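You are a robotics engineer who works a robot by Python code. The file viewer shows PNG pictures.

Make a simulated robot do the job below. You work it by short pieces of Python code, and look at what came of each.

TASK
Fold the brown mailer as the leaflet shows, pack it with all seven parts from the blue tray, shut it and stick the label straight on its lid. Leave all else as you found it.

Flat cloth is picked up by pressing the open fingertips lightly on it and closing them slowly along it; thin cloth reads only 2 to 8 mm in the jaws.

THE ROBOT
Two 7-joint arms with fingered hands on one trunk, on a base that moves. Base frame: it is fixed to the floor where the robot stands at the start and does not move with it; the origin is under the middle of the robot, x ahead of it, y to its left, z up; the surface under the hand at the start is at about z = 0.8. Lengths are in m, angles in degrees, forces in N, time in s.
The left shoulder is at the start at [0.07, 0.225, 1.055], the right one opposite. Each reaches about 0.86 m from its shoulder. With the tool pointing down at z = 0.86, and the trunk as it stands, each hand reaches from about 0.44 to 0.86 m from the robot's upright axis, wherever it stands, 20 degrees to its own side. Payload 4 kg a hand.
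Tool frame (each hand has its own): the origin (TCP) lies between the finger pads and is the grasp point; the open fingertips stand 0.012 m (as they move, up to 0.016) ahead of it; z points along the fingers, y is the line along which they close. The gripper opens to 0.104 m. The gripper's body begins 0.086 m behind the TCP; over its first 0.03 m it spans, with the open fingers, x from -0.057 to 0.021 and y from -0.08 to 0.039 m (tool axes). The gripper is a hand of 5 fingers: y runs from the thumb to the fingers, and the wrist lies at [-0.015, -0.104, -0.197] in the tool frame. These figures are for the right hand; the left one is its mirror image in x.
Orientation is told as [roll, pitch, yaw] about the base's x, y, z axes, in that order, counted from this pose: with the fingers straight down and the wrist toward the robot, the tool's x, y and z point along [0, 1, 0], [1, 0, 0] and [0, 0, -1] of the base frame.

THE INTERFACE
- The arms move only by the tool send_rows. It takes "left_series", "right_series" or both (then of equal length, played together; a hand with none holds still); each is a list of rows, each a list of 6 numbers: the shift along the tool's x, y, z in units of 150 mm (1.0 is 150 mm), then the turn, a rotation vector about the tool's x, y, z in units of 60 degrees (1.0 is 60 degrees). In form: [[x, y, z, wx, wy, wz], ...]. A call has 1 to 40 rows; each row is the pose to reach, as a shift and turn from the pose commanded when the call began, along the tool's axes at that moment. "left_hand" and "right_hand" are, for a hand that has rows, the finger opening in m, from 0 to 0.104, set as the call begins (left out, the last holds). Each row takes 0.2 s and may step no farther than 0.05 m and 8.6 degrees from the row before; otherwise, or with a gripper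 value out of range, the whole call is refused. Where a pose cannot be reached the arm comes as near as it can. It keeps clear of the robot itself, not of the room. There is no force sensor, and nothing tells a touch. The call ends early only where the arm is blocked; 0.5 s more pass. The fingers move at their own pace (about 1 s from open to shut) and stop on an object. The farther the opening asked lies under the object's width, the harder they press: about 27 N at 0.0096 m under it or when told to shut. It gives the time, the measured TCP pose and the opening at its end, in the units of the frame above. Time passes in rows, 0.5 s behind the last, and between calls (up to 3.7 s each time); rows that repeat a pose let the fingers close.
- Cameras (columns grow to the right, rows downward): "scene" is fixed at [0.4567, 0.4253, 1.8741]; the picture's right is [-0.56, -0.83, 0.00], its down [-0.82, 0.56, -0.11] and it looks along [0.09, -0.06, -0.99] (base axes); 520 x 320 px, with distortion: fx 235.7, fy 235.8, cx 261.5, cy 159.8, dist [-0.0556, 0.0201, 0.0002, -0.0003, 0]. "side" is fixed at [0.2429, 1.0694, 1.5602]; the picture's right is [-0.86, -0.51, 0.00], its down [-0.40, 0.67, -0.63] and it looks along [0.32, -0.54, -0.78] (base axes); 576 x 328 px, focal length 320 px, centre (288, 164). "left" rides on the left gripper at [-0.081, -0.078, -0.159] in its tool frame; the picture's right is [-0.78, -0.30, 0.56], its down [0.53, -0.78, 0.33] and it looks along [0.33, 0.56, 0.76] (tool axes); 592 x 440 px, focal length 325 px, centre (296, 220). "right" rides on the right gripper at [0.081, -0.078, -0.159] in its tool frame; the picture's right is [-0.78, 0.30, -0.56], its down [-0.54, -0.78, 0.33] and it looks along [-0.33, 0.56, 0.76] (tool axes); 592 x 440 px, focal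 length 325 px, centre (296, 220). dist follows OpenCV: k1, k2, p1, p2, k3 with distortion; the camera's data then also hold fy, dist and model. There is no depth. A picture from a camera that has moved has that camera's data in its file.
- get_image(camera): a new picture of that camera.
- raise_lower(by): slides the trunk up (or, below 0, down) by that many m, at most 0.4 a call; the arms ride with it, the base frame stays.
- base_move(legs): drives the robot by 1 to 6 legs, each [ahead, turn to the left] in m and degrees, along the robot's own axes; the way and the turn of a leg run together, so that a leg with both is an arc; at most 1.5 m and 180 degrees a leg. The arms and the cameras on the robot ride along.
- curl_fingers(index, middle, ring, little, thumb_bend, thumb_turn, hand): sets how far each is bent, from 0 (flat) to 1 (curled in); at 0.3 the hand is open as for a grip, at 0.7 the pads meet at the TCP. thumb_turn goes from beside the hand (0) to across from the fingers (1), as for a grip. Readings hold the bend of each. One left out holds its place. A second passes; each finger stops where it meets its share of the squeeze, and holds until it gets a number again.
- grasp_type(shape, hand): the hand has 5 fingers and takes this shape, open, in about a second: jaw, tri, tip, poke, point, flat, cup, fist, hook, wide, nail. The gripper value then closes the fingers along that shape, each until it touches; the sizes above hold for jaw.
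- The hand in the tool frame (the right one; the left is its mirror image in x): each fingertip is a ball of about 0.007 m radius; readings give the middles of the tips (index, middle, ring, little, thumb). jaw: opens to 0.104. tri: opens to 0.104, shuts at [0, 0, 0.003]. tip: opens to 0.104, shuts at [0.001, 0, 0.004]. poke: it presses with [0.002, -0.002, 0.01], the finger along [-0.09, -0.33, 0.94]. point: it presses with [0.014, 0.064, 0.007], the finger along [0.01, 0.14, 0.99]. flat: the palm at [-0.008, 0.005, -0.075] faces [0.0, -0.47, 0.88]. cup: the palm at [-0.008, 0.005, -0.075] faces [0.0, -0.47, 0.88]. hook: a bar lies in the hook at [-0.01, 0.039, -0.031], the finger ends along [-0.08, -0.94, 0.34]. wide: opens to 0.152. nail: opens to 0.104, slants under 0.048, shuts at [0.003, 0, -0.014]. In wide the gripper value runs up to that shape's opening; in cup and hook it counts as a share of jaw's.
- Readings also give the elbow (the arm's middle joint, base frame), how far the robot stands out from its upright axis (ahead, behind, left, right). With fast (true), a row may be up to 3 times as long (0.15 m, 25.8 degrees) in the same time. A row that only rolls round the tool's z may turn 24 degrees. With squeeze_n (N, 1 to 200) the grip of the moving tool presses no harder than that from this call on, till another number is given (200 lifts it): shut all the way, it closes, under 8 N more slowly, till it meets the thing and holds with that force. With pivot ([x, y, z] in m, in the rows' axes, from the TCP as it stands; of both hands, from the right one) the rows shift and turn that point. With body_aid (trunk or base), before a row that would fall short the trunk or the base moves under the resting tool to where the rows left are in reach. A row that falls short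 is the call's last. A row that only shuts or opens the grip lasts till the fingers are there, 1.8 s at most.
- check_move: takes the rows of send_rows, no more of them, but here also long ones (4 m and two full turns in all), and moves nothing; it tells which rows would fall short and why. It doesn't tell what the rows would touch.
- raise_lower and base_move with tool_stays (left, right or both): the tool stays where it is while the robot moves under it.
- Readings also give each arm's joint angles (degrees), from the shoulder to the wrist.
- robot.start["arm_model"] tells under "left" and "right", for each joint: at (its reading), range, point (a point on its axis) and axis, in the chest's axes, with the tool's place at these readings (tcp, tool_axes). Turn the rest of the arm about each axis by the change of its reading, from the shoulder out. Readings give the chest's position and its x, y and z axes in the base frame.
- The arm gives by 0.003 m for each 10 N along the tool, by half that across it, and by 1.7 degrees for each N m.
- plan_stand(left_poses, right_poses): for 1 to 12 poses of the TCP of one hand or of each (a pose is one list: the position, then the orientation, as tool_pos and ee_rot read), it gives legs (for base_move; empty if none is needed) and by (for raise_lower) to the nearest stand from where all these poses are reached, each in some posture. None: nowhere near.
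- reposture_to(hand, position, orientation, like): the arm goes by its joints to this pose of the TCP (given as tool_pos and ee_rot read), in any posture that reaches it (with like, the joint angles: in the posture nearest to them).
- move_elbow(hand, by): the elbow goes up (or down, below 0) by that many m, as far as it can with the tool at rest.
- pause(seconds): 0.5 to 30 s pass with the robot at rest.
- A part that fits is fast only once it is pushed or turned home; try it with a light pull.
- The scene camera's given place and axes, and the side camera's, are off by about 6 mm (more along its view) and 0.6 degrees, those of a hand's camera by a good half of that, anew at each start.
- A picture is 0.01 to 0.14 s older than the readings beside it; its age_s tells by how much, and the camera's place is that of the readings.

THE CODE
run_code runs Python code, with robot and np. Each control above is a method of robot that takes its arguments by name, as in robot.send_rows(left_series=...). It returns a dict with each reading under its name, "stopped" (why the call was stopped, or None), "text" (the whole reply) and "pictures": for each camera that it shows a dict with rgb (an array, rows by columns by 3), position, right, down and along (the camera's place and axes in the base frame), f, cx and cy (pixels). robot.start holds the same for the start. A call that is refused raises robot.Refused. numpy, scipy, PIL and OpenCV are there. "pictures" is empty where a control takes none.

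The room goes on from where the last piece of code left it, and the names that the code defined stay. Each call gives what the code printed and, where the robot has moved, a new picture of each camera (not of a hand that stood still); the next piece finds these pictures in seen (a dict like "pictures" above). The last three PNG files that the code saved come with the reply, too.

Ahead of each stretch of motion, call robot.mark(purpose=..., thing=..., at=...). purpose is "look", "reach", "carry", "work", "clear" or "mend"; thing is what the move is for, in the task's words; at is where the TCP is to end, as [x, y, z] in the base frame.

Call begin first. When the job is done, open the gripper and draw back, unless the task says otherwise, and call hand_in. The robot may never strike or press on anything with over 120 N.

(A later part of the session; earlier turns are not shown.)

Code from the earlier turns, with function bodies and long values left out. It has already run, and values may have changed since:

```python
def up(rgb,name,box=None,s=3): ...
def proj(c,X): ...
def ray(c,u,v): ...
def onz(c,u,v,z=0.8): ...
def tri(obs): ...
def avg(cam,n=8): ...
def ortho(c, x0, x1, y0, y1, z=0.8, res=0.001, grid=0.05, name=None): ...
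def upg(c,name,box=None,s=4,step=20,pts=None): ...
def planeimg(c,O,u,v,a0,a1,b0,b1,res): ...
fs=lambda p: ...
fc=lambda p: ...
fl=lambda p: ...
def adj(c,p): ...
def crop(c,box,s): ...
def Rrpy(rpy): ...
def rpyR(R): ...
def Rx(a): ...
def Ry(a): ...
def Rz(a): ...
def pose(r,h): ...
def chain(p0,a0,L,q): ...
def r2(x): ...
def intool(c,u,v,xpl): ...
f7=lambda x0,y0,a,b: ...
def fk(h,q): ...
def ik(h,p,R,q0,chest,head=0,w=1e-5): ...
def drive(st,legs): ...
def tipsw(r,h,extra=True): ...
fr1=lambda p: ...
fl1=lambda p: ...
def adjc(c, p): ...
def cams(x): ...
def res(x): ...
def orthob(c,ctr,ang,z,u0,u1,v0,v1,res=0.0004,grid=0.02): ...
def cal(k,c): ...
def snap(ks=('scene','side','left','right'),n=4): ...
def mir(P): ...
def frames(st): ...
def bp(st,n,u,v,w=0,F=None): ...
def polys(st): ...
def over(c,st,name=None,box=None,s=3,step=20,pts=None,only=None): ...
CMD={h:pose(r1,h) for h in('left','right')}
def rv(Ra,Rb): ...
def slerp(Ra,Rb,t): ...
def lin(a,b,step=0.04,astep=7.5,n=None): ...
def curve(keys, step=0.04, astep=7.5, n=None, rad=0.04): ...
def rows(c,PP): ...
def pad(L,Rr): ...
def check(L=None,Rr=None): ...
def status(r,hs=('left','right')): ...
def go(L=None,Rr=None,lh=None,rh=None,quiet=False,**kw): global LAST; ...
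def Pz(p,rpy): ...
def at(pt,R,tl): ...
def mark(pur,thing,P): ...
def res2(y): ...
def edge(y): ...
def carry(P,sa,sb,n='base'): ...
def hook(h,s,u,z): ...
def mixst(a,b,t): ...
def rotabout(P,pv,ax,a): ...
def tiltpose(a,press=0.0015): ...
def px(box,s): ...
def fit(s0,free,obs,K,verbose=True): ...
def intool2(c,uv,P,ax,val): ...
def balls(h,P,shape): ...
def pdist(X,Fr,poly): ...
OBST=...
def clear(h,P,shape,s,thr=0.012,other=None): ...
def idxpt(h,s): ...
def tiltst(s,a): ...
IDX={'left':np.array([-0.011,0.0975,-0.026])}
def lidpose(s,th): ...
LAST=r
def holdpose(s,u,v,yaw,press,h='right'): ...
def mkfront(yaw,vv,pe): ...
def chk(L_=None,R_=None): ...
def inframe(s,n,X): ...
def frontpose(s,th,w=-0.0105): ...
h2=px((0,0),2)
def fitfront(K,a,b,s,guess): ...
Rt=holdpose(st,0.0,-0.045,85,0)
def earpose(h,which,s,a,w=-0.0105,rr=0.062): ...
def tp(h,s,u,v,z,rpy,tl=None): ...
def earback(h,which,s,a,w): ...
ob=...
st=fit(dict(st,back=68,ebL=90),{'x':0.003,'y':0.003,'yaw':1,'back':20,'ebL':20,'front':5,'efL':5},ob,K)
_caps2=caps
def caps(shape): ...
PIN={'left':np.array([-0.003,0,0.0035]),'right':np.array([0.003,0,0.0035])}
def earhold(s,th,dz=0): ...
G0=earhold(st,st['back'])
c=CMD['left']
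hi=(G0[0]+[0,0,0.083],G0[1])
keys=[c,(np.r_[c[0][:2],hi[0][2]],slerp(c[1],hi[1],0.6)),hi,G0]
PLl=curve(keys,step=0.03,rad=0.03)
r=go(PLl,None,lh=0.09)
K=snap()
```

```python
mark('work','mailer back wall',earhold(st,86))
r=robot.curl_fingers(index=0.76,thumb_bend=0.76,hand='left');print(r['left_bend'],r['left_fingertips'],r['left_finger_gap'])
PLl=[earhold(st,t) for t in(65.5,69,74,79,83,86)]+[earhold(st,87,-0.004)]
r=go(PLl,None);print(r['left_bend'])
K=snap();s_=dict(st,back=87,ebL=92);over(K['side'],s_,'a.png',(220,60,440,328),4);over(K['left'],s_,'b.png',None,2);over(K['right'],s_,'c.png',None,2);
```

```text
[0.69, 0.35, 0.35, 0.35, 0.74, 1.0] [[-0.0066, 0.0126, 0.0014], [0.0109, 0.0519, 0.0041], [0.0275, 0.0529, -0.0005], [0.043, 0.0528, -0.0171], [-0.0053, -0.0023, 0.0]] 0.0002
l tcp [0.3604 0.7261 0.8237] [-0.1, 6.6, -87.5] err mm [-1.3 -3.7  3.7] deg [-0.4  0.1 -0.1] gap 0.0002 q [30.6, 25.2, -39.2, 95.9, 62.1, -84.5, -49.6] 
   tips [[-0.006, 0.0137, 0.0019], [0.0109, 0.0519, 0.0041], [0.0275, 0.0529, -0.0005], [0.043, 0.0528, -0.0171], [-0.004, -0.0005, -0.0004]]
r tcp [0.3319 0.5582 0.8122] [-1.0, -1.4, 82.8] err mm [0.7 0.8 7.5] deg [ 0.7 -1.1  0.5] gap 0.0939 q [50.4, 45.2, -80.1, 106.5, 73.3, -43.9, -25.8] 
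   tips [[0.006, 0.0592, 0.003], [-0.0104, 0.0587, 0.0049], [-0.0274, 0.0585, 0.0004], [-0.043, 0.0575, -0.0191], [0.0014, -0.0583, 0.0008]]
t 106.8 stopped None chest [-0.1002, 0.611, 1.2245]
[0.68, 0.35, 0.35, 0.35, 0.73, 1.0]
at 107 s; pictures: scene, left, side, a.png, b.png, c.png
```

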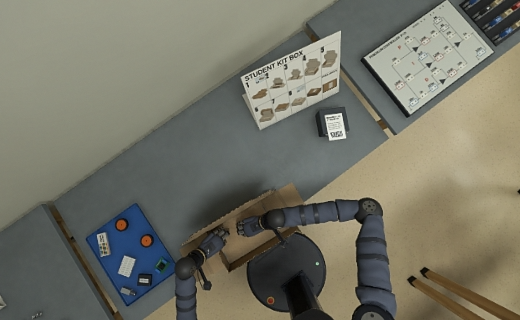

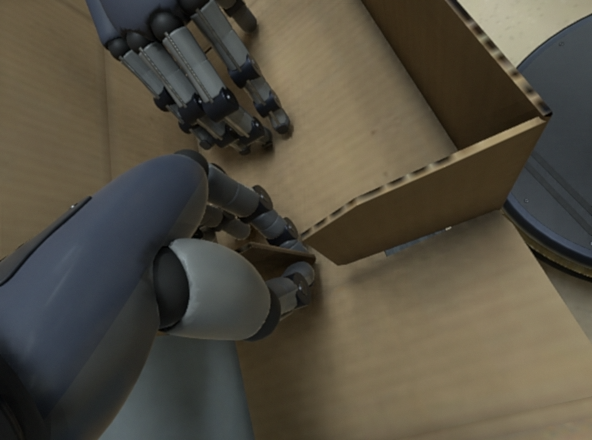

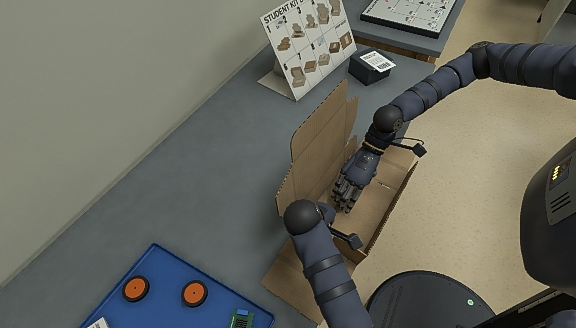

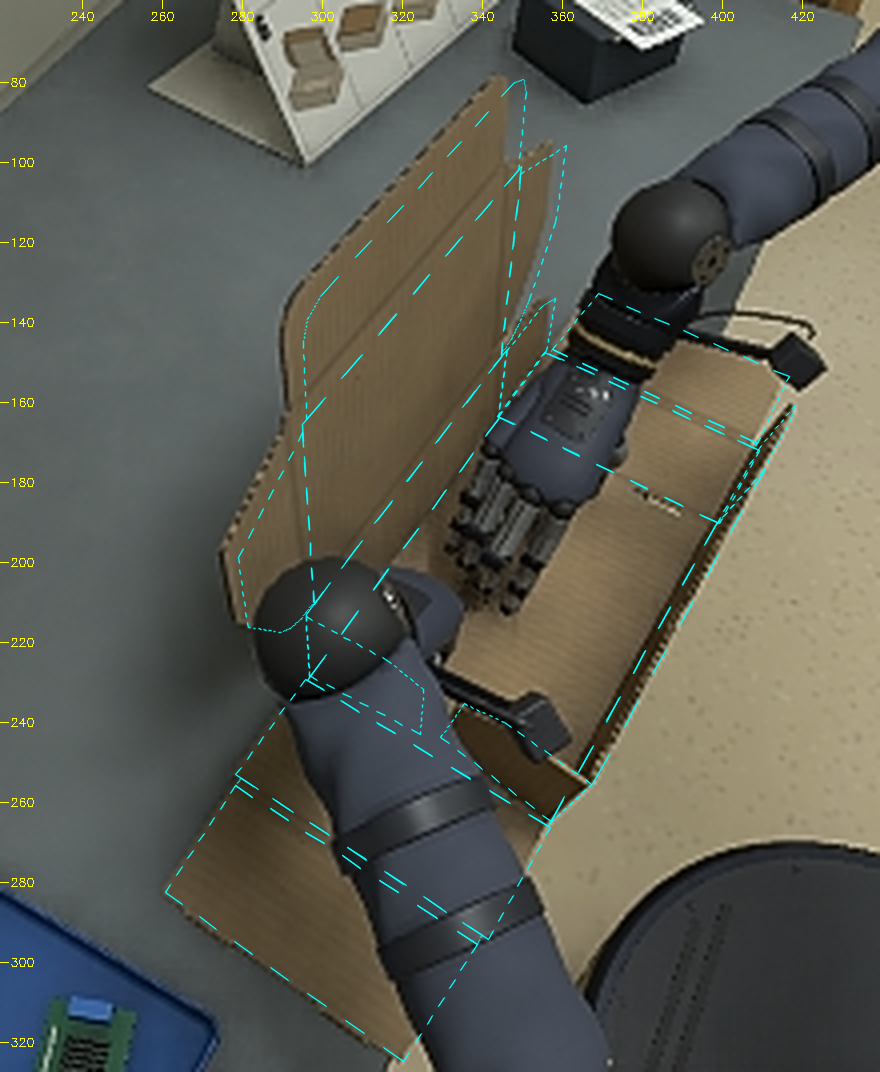

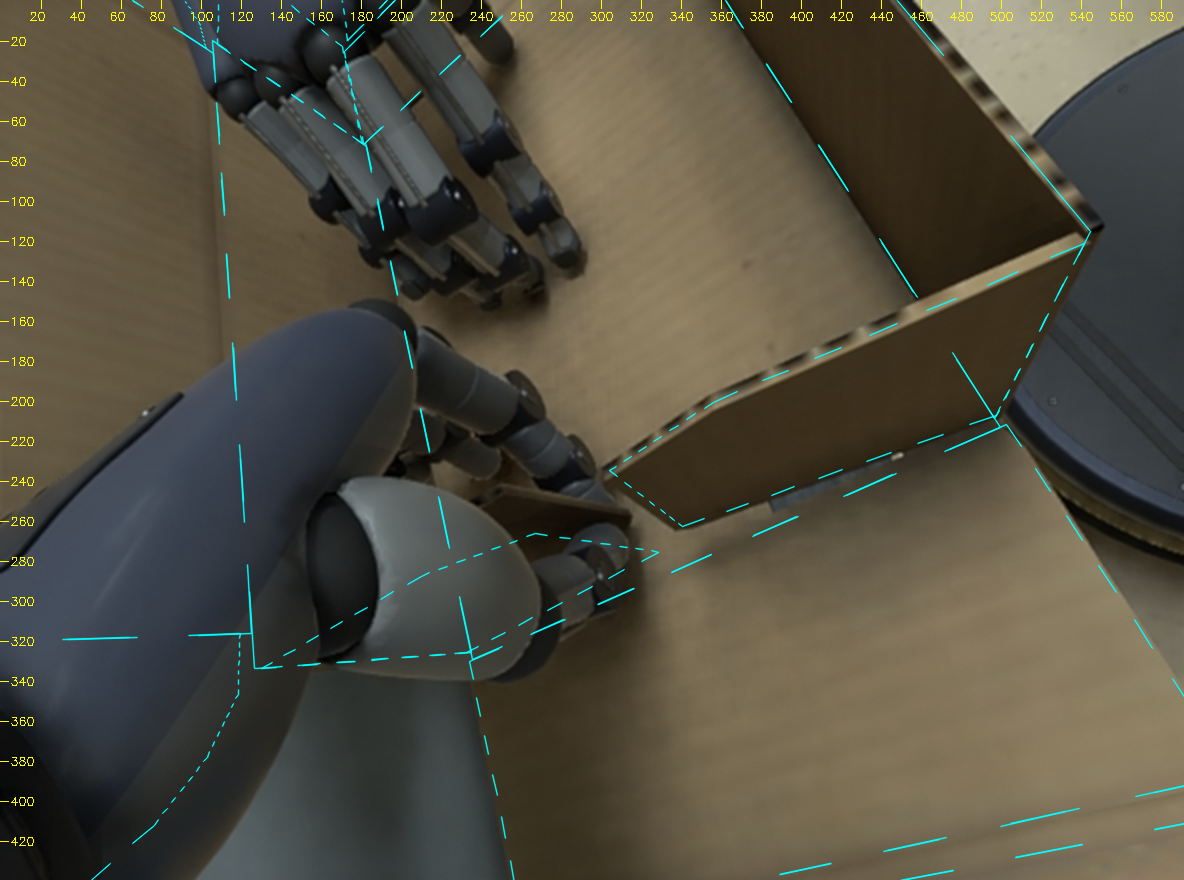

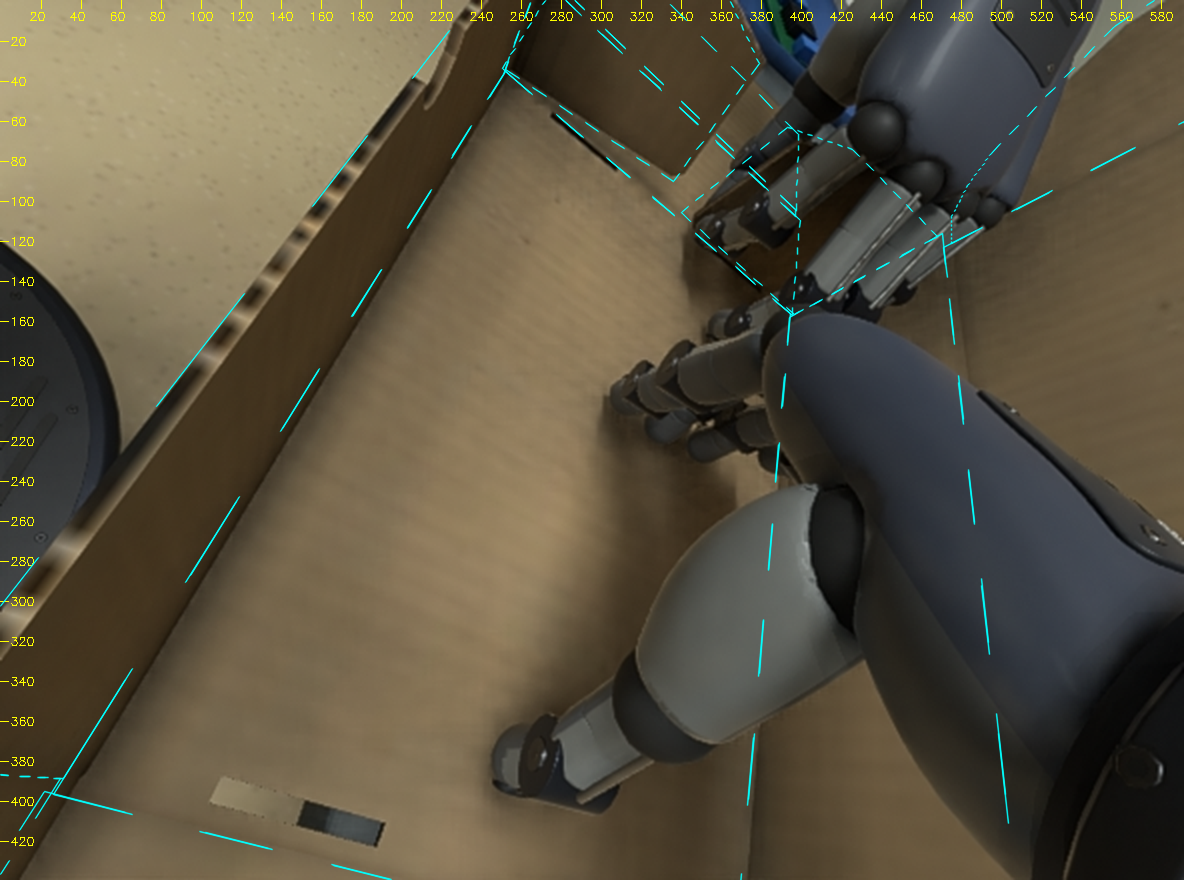

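```python
OBST['leaflet']=([0.625,-0.13,0.8],[0.85,0.295,1.08]);OBST['dispenser']=([0.43,-0.09,0.8],[0.60,0.085,0.89])
st=dict(st,back=86,ebL=96)
Lh=earhold(st,87,-0.013);Lt=earhold(st,87,0)
c=CMD['right'];T=tp('right',st,0.035,-0.235,0.05,[0,8,92]);print(inframe(st,'base',T[0]))
PRr=[c]+curve([c,(c[0]+[0,-0.02,0.045],c[1]),T],step=0.04,rad=0.03)
for a in PRr: print(clear('right',a,0.104,st,0.012),end=' ; ')
print(clear('right',T,'idx',st,0.02),'|',clear('right',T,0.05,st,0.02))
keys=[T,tp('right',st,0.118,-0.238,0.042,[0,8,98]),earpose('right','b',st,0,-0.022)]
P2=curve(keys,step=0.025,rad=0.025)
for a in P2: print(clear('right',a,'idx',st,0.015),end=' ; ')
print()
for a in(0,30,60,90,110,130,145):
    print('b',a,clear('right',earpose('right','b',st,a),'idx',dict(st,ebR=a),0.015,other=('left',Lt,'earhold')))
for a in(0,30,60,90,110,130,145):
    print('f',a,clear('right',earpose('right','f',st,a),'idx',dict(st,ebR=93,efR=a),0.015,other=('left',Lt,'earhold')))
PB=[earpose('right','b',st,a) for a in(0,10,22,35,48,61,74,87,100,112,124,133,140)]
if chk([Lh],PRr+P2+PB):
    mark('reach','mailer back right ear',T)
    r=go([earhold(st,87,-0.009),Lh],PRr)
    r=robot.curl_fingers(index=0.0,middle=1.0,ring=1.0,little=1.0,thumb_bend=1.0,thumb_turn=0.87,hand='right')
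    mark('reach','mailer back right ear',P2[-1])
    r=go(None,P2)
    K=snap();over(K['side'],st,'a.png',(220,60,440,328),4);over(K['left'],st,'b.png',None,2);over(K['right'],st,'c.png',None,2);
```

```text
[ 0.0495 -0.3347  0.0378]
index-base- -6, middle-base+ -5, ring-base+ -7, little-base+ 12, thumb-base- -7, thumb-TABLE -8 ;  ;  ;  ;  ; little-ebR+ 9 ; little-ebR+ 3 ;  ;  ;  | 
 ;  ;  ;  ;  ; index-ebR- 12 ; 
b 0 index-ebR- 0
b 30 index-ebR- 1
b 60 index-ebR- 2
b 90 index-ebR- 2
b 110 index-ebR- 2
b 130 index-ebR- 3, palm-dustR+ 10, fist-dustR+ 11
b 145 index-base+ 11, index-ebR- 3, palm-dustR+ 2, fist-dustR+ 3, index-TABLE 13
f 0 index-efR- 2
f 30 index-efR- 2
f 60 index-efR- 2
f 90 index-efR- 2
f 110 index-efR- 2
f 130 index-efR- 2
f 145 fist-ebR- 4, index-efR- 1
28 every row is in reach
l tcp [0.3615 0.7248 0.8187] [0.3, 5.5, -87.3] err mm [-0.2 -1.7  7.7] deg [-1.5 -0.4  0.1] gap 0.0002 q [29.8, 25.0, -39.0, 95.1, 62.1, -82.7, -50.7] 
   tips [[-0.0053, 0.015, 0.0022], [0.0111, 0.0501, 0.003], [0.0275, 0.0529, -0.0005], [0.043, 0.0528, -0.0171], [-0.004, 0.0015, -0.0005]]
r tcp [0.359  0.2669 0.8421] [-0.4, 7.4, 88.8] err mm [-1.2 -0.  -0.7] deg [ 0.6 -0.4  0.3] gap 0.1035 q [51.1, 71.6, -72.3, 92.0, 107.8, -61.1, -78.0] 
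   tips [[0.006, 0.0592, 0.003], [-0.0104, 0.0587, 0.0049], [-0.0274, 0.0585, 0.0004], [-0.043, 0.0575, -0.0191], [0.0, -0.06, 0.0019]]
t 112.0 stopped None chest [-0.101, 0.6133, 1.2272]
l tcp [0.3614 0.7248 0.8187] [0.3, 5.5, -87.3] err mm [-0.3 -1.7  7.7] deg [-1.5 -0.4  0.1] gap 0.0002 q [29.8, 25.0, -38.9, 95.2, 62.2, -82.8, -50.6] 
   tips [[-0.0053, 0.015, 0.0022], [0.0111, 0.0501, 0.003], [0.0275, 0.0529, -0.0005], [0.043, 0.0528, -0.0171], [-0.004, 0.0015, -0.0005]]
r tcp [0.4555 0.3112 0.8323] [-0.9, 7.8, 96.6] err mm [ 2.5  3.8 -0.9] deg [ 0.3 -0.9  0.2] gap 0.0446 q [59.4, 51.5, -72.8, 68.9, 105.1, -71.6, -86.1] 
   tips [[0.0119, 0.0938, -0.0224], [-0.0093, -0.0132, -0.0504], [-0.0229, -0.0209, -0.0478], [-0.0321, -0.0178, -0.033], [0.0161, 0.0357, -0.0339]]
t 115.1 stopped None chest [-0.1011, 0.6124, 1.2266]
at 115 s; pictures: scene, right, left, side, a.png, b.png, c.png
```

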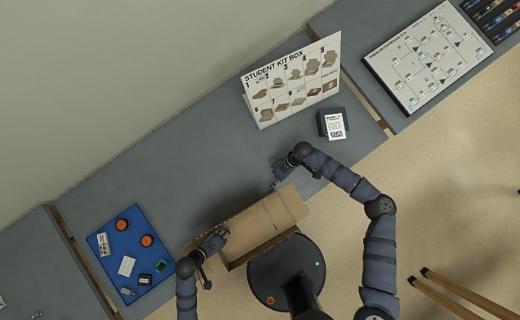

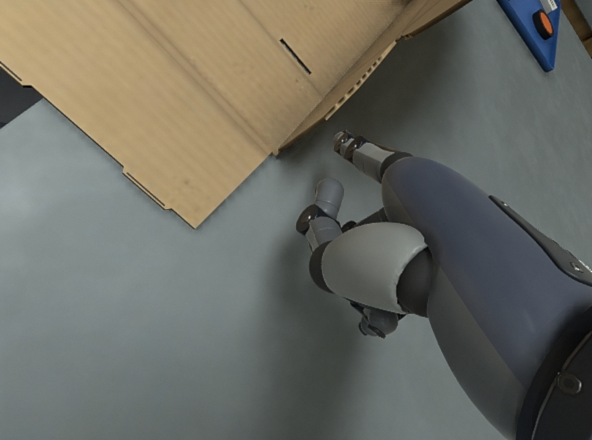

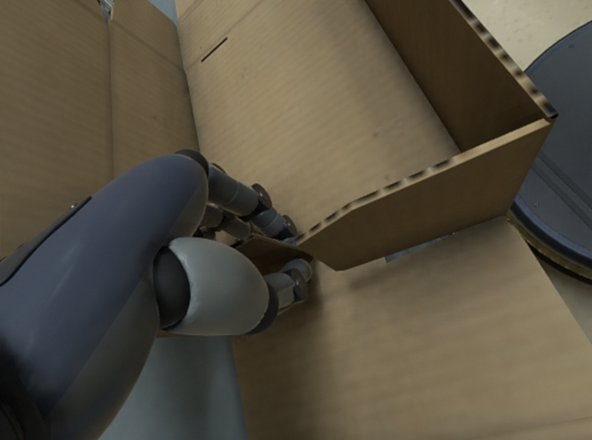

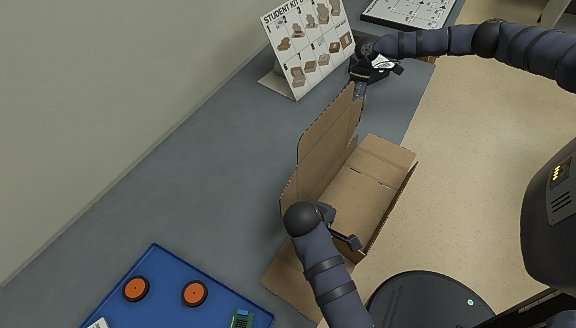

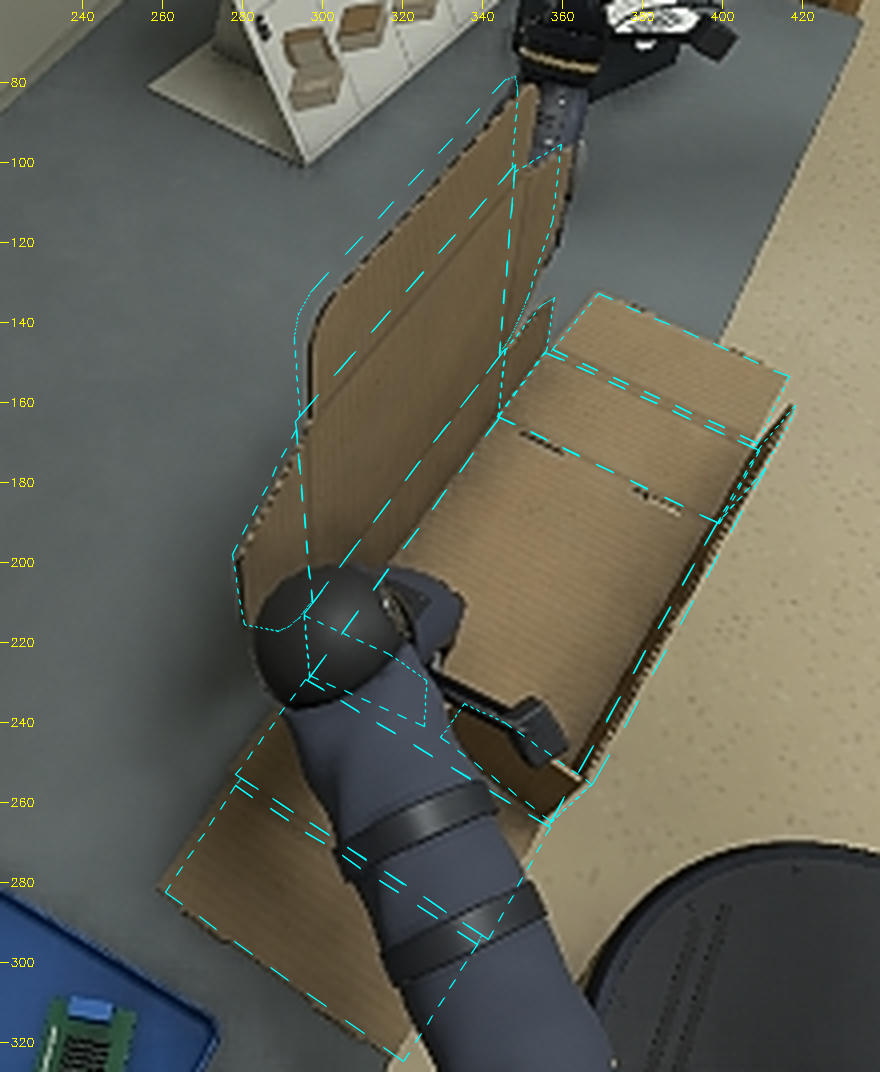

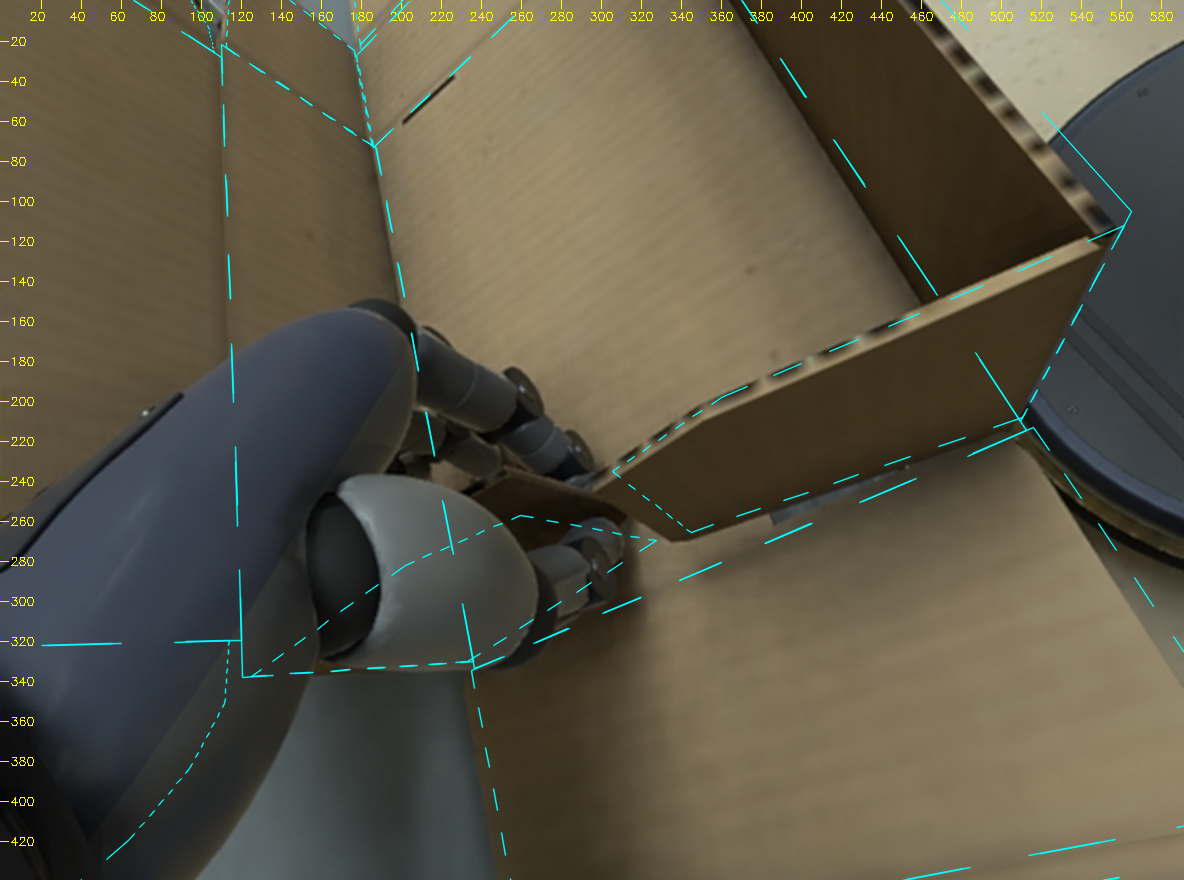

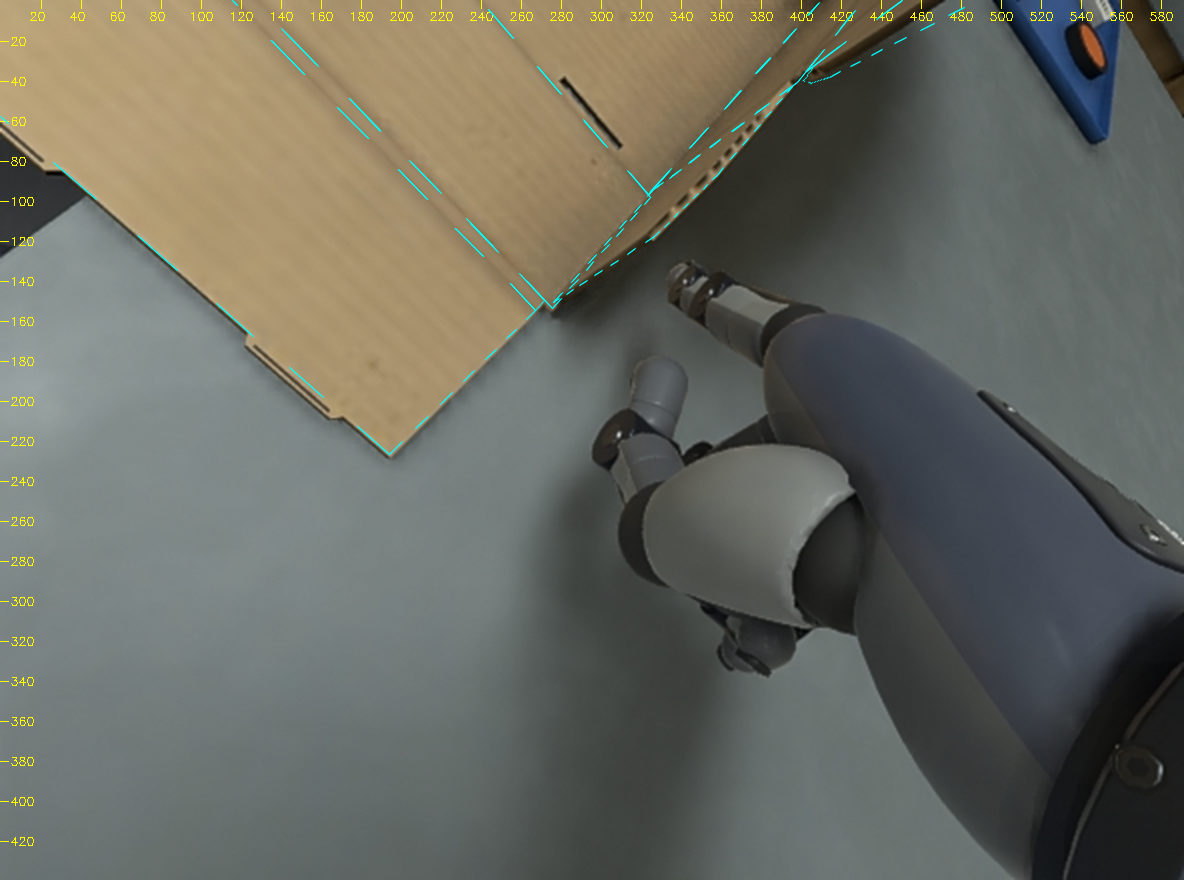

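```python
K=snap()
over(K['side'],st,'a.png',(130,60,430,300),4)
over(K['right'],st,'b.png',None,2)
over(K['scene'],st,'c.png',(100,100,320,300),5)
```

```text
at 115 s; pictures: a.png, b.png, c.png
```

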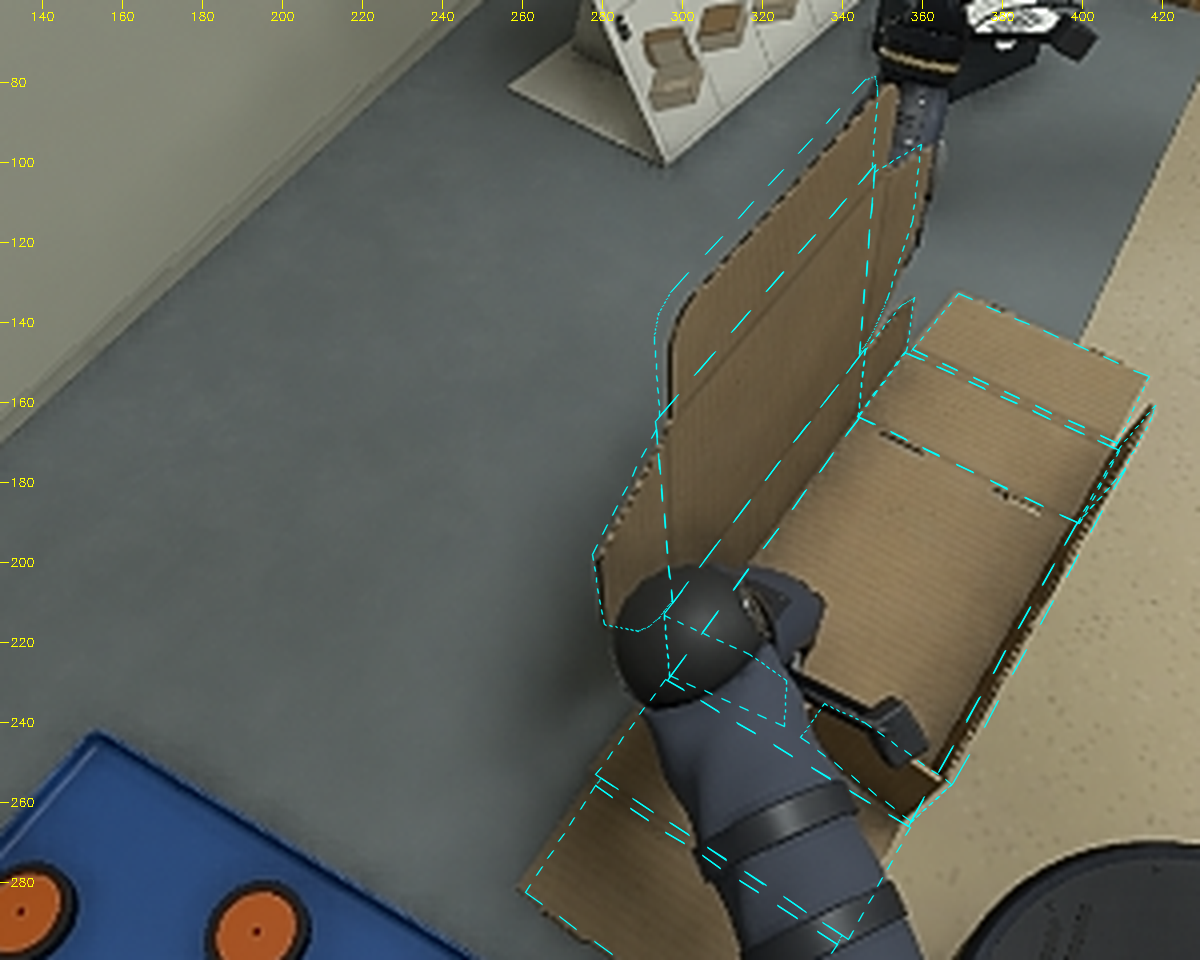

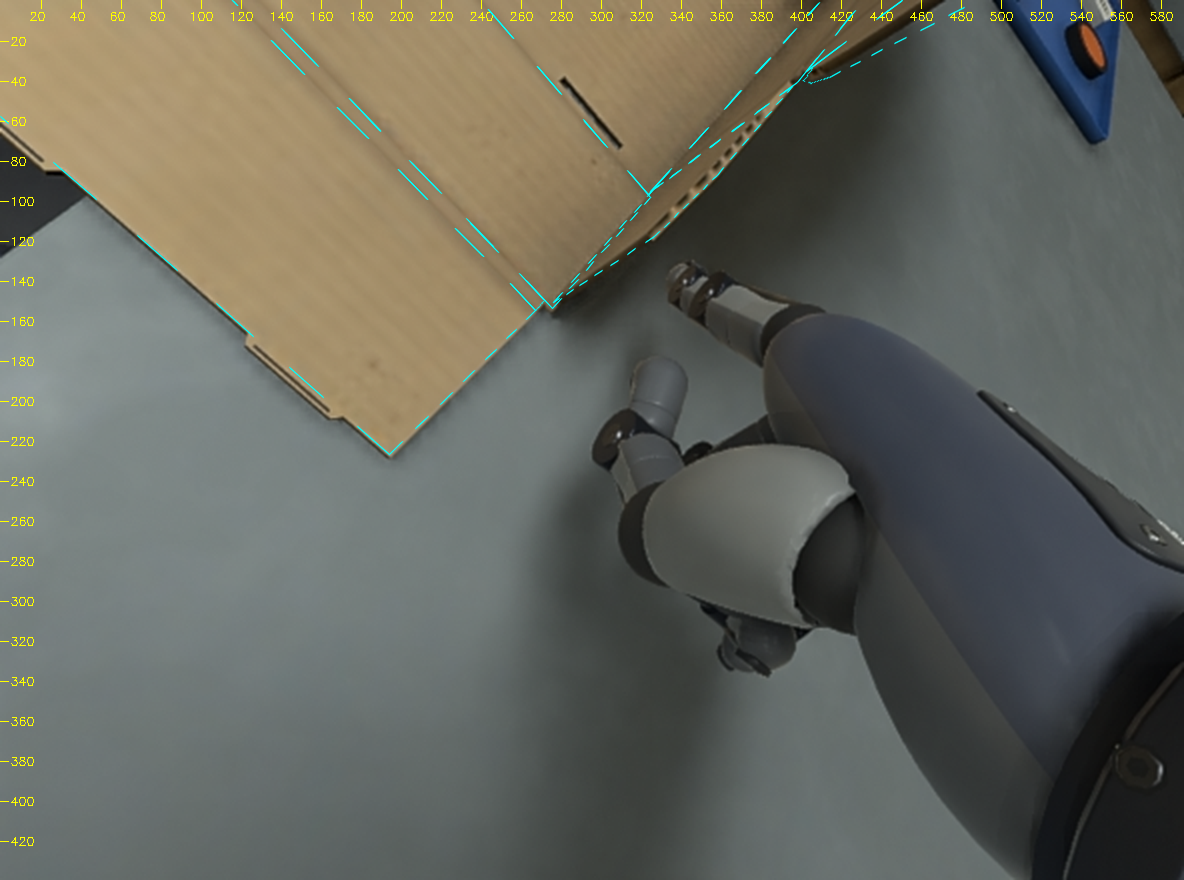

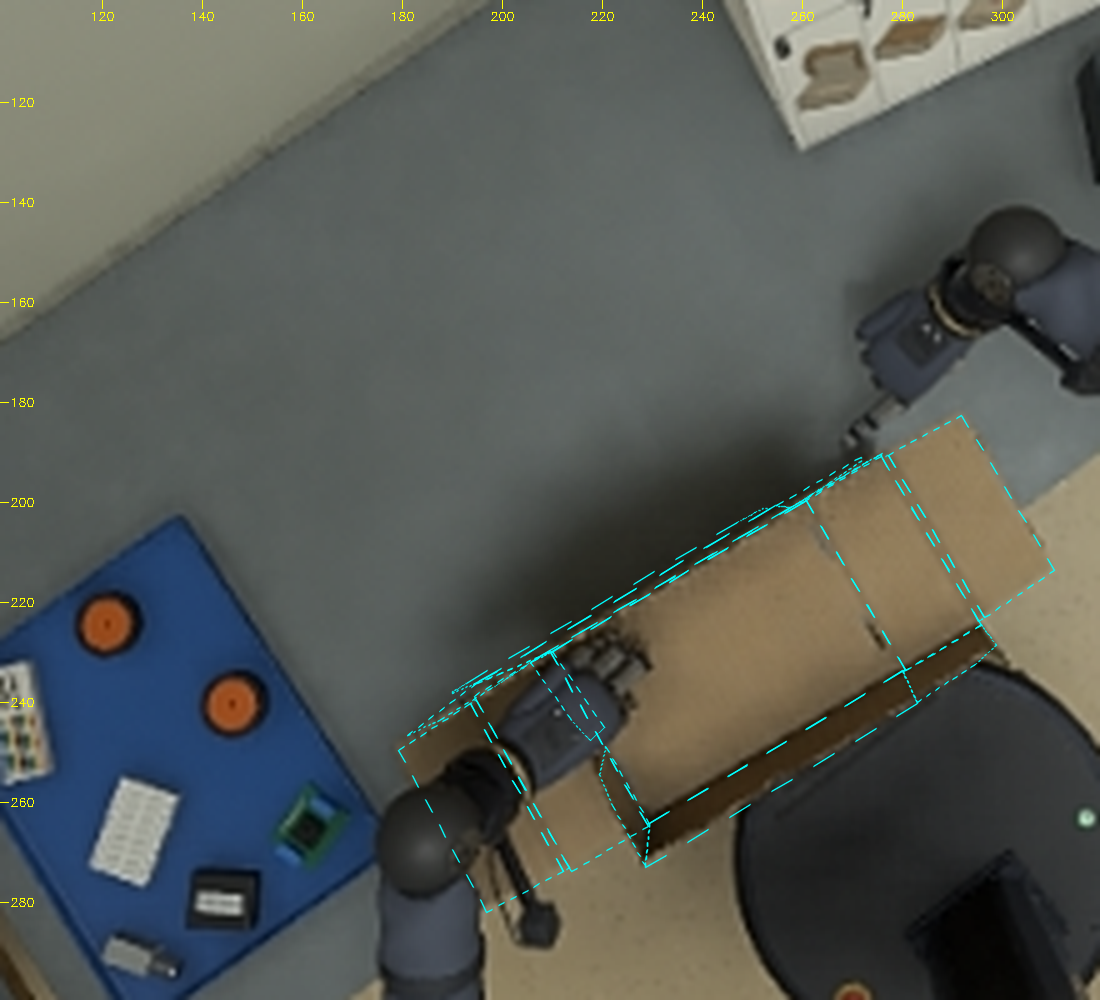

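```python
st['back']=88; st['yaw']=-3.6
print(len(PB))
def earposeB(s,a,w=-0.0105,rr=0.062,yawend=58,pitend=30):
    hh=np.interp(a,[0,75,145],[0.042,0.042,0.016])
    yaw=np.interp(a,[0,45,90,145],[100,95,80,yawend]);pit=np.interp(a,[0,45,90,145],[8,10,16,pitend])
    return at(bp(dict(s,ebR=a),'ebR',0.0865+hh,-(0.13+rr),w),Rrpy([0,pit,s['yaw']+yaw]),IDX['right'])
for ye,pe in [(68,30),(58,30),(58,22),(50,25)]:
  print(ye,pe)
  for a in [60,90,110,125,140]:
    P=earposeB(st,a,yawend=ye,pitend=pe)
    print('  ',a,clear('right',P,'idx',dict(st,ebR=a-4),0.012,('left',CMD['left'],'earhold')))
print(LAST['right_joint angles'],LAST['right_fingertips'])
```

```text
13
68 30
   60 index-ebR- -3
   90 index-ebR- -2
   110 index-ebR- -2
   125 index-ebR- -2, palm-dustR+ 9, fist-dustR+ 10
   140 index-base+ 12, index-ebR- -2, palm-dustR+ 2, fist-dustR+ 3
58 30
   60 index-ebR- -3
   90 index-ebR- -2
   110 index-ebR- -2
   125 index-ebR- -2
   140 index-base+ 12, index-ebR- -2
58 22
   60 index-ebR- -3
   90 index-ebR- -2
   110 index-ebR- -2
   125 index-ebR- -2
   140 index-base+ 11, index-ebR- -2
50 25
   60 index-ebR- -3
   90 index-ebR- -2
   110 index-ebR- -2
   125 index-ebR- -2
   140 index-base+ 11, index-ebR- -2
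[59.4, 51.5, -72.8, 68.9, 105.1, -71.6, -86.1] [[0.0119, 0.0938, -0.0224], [-0.0093, -0.0132, -0.0504], [-0.0229, -0.0209, -0.0478], [-0.0321, -0.0178, -0.033], [0.0161, 0.0357, -0.0339]]
at 115 s; pictures: none, as the robot has not moved
```

```python
aa=[0,14,28,42,55,68,80,92,103,114,124,133,140]
PB=[earposeB(st,a,yawend=58,pitend=27) for a in aa]
def earbackB(s,a,w):
    return at(bp(dict(s,ebR=a),'ebR',0.0865+0.022,-0.192,w),earposeB(s,max(a,112),yawend=58,pitend=27)[1],IDX['right'])
PR=[earbackB(st,128,-0.0115),earbackB(st,112,-0.013),earbackB(st,96,-0.016),earbackB(st,80,-0.02)]
for P,a in zip(PR,[125,110,96,95]): print(clear('right',P,'idx',dict(st,ebR=a),0.012,('left',CMD['left'],'earhold')))
if chk(None,PB+PR):
    mark('work','back right ear of the mailer',PB[-1])
    r=go(None,PB)
    K=snap(n=2)
    over(K['side'],dict(st,ebR=135),'a.png',(270,60,450,220),6)
    over(K['right'],dict(st,ebR=135),'b.png',None,2)
    over(K['left'],dict(st,ebR=135),'c.png',None,2)
```

```text
index-ebR- 0
index-ebR- 3
index-ebR- 8

17 every row is in reach
l tcp [0.3614 0.7249 0.8187] [0.3, 5.5, -87.3] err mm [-0.3 -1.6  7.7] deg [-1.5 -0.4  0.1] gap 0.0002 q [29.9, 25.0, -38.9, 95.4, 62.2, -83.0, -50.5] 
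   tips [[-0.0053, 0.015, 0.0022], [0.0111, 0.0501, 0.003], [0.0275, 0.0529, -0.0005], [0.043, 0.0528, -0.0171], [-0.004, 0.0015, -0.0005]]
r tcp [0.3186 0.4233 0.8441] [-0.6, 25.5, 56.5] err mm [-0.2 -0.6  0.2] deg [ 0.1 -0.7  0.4] gap 0.044 q [58.9, 54.8, -81.9, 115.1, 64.5, -70.4, 7.4] 
   tips [[0.0052, 0.093, -0.0217], [-0.0105, -0.0067, -0.0564], [-0.0246, -0.0102, -0.0633], [-0.036, -0.0093, -0.0669], [0.0161, 0.0357, -0.0339]]
t 118.2 stopped None chest [-0.1014, 0.6131, 1.2243]
at 118 s; pictures: scene, right, side, a.png, b.png, c.png
```

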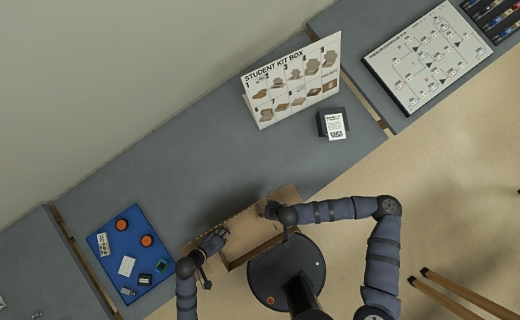

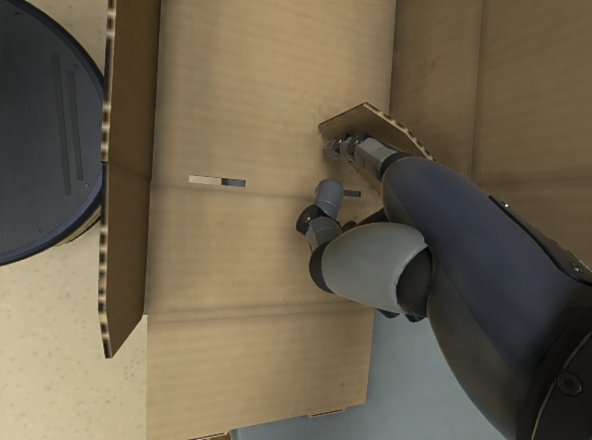

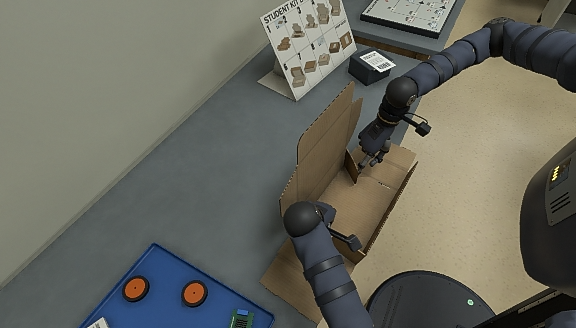

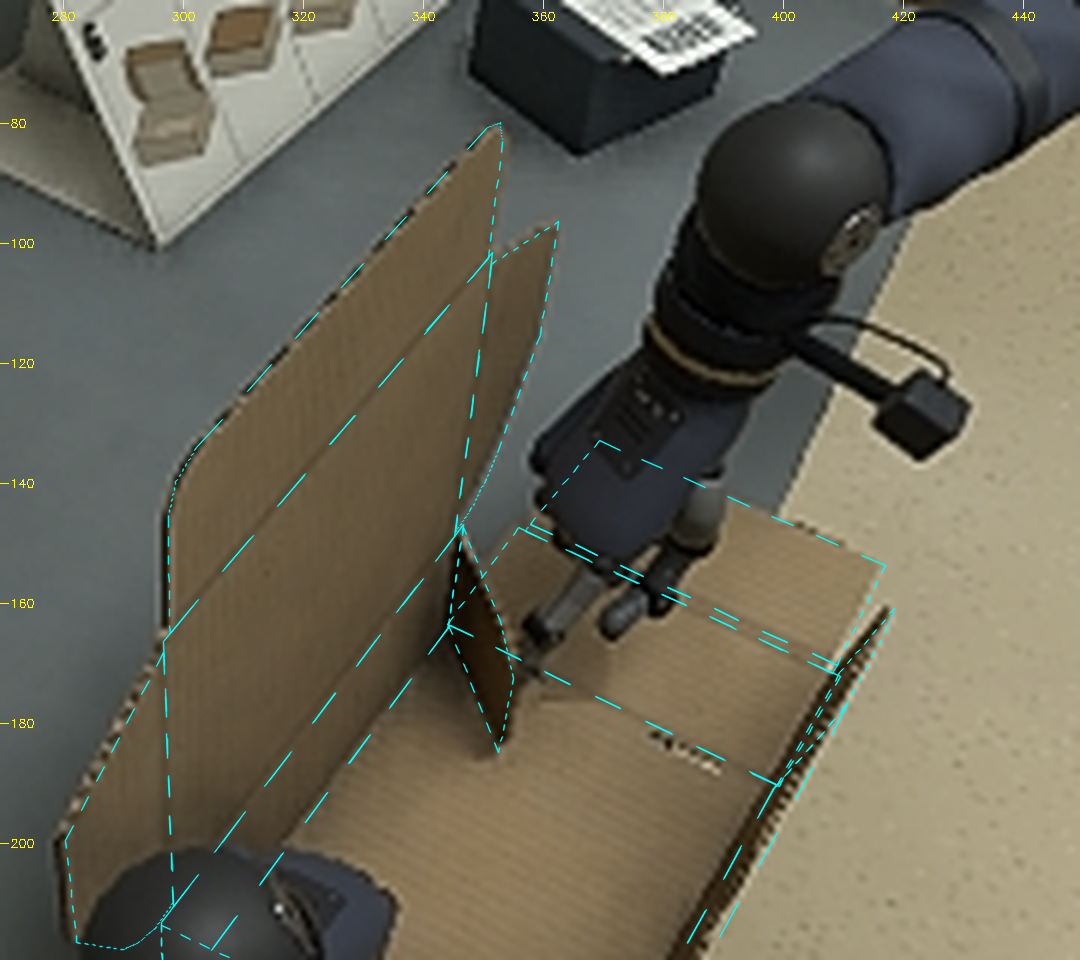

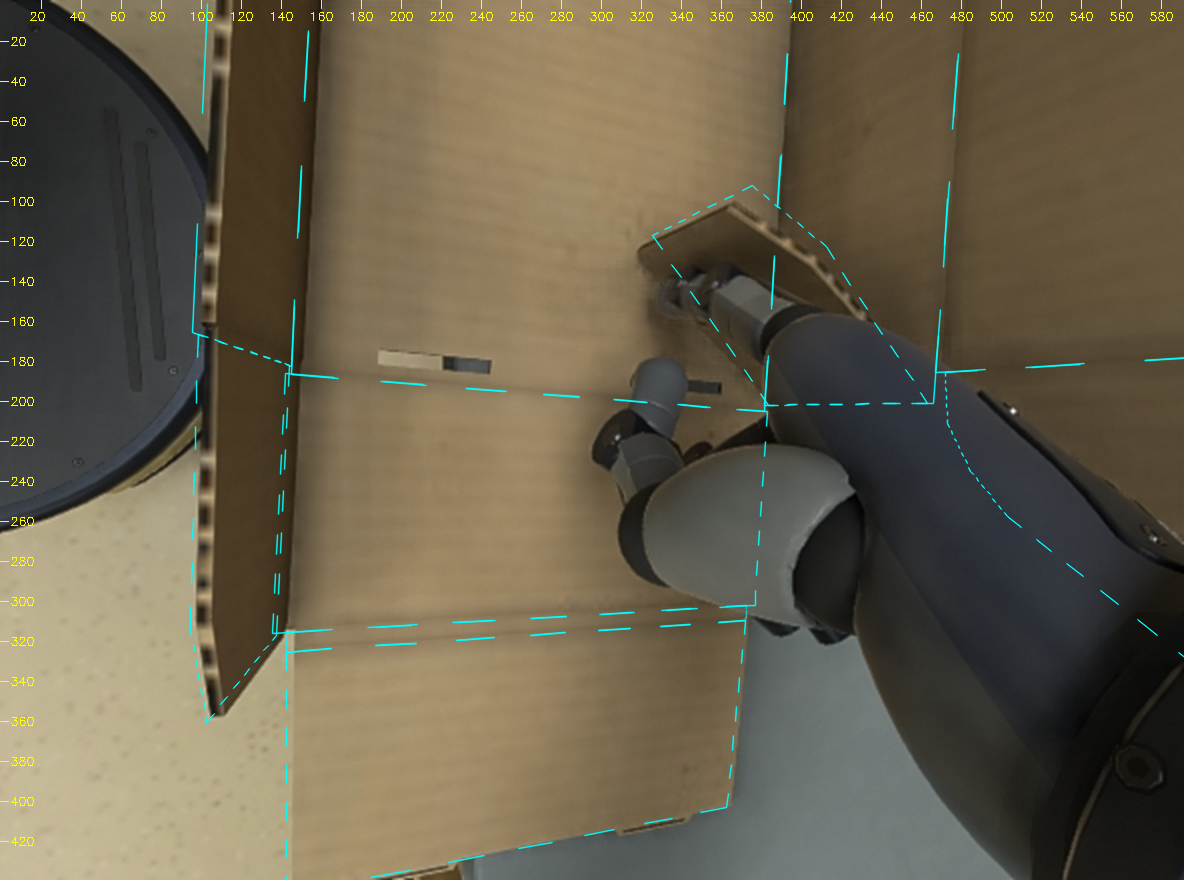

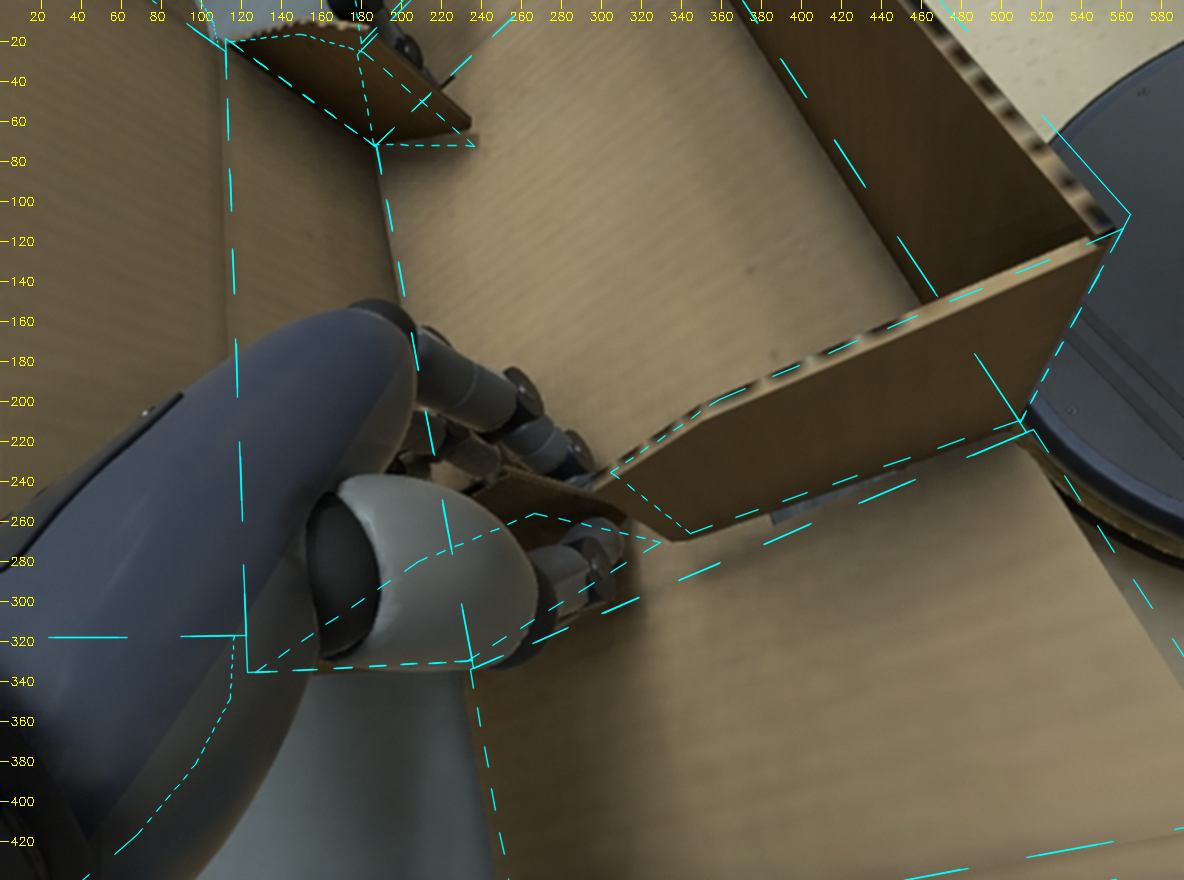

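```python
ex=[earposeB(st,a,yawend=58,pitend=27) for a in (145,148)]
for P in ex: print(clear('right',P,'idx',dict(st,ebR=137),0.012,('left',CMD['left'],'earhold')))
PR=[earbackB(st,132,-0.0115),earbackB(st,114,-0.013),earbackB(st,96,-0.016),earbackB(st,80,-0.02)]
s2=dict(st,ebR=93,front=82)
F0=earpose('right','f',s2,0,-0.022)
print(F0[0],rpyR(F0[1]), inframe(s2,'base',F0[0]+F0[1]@IDX['right']), inframe(s2,'base',PR[-1][0]+PR[-1][1]@IDX['right']),rpyR(PR[-1][1]))
k1=tp('right',s2,-0.02,-0.205,0.045,[0,10,55])
k2=tp('right',s2,-0.075,-0.238,0.05,[0,0,46])
k3=tp('right',s2,-0.118,-0.232,0.046,[0,-6,41])
path=curve([PR[-1],k1,k2,k3,F0],step=0.035,rad=0.03)
for P in path: print(inframe(s2,'base',P[0]+P[1]@IDX['right']).round(3),clear('right',P,'idx',s2,0.015,('left',CMD['left'],'earhold')))
chk(None,ex+PR+path)
```

```text
index-base+ 10, index-ebR- -6, index-TABLE 12
index-base+ 9, index-ebR- -8, palm-dustR+ 10, fist-dustR+ 11, index-TABLE 11
[0.13662272 0.35554718 0.8042131 ] [ 0.  -8.  36.4] [-0.1141 -0.192   0.0385] [ 0.0297 -0.1605  0.024 ] [ 0.  20.4 67.6]
[ 0.013 -0.174  0.031] 
[-0.004 -0.19   0.038] 
[-0.024 -0.206  0.044] 
[-0.046 -0.221  0.048] 
[-0.071 -0.233  0.049] 
[-0.097 -0.235  0.048] 
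[-0.116 -0.22   0.044] 
[-0.114 -0.192  0.038] index-efR- 14
14 every row is in reach
at 119 s; pictures: scene, right, side
```

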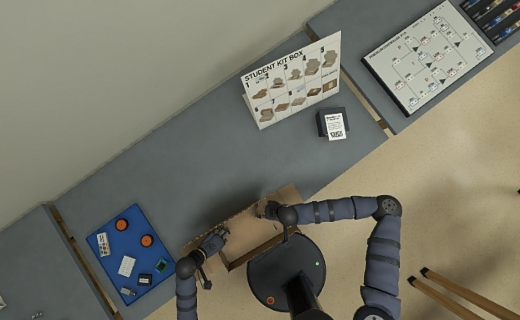

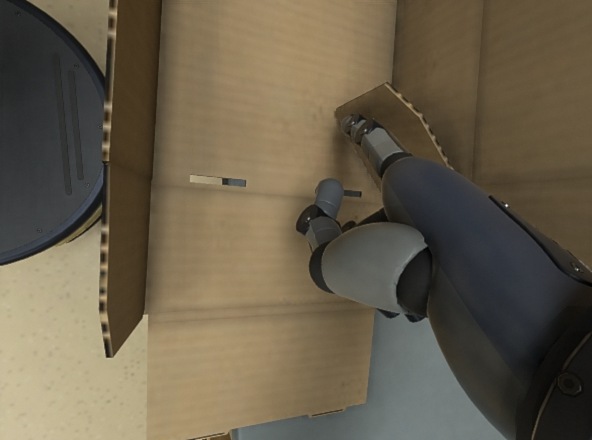

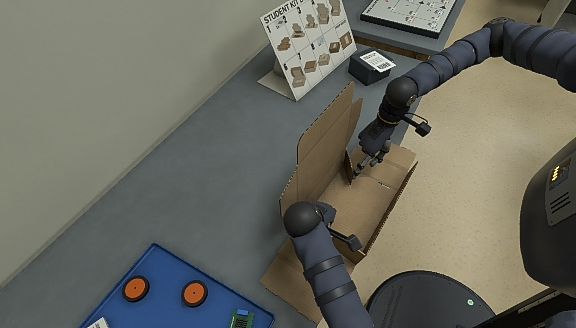

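```python
K=snap(n=2)
r=robot.get_image(camera='right')
print(r.get('right_fingertips'),r['text'][:1500])
over(K['side'],dict(st,ebR=145,front=83),'a.png',(270,60,450,220),6)
over(K['right'],dict(st,ebR=145,front=83),'b.png',None,2)
```

```text
None taken
at 119 s; pictures: a.png, b.png
```

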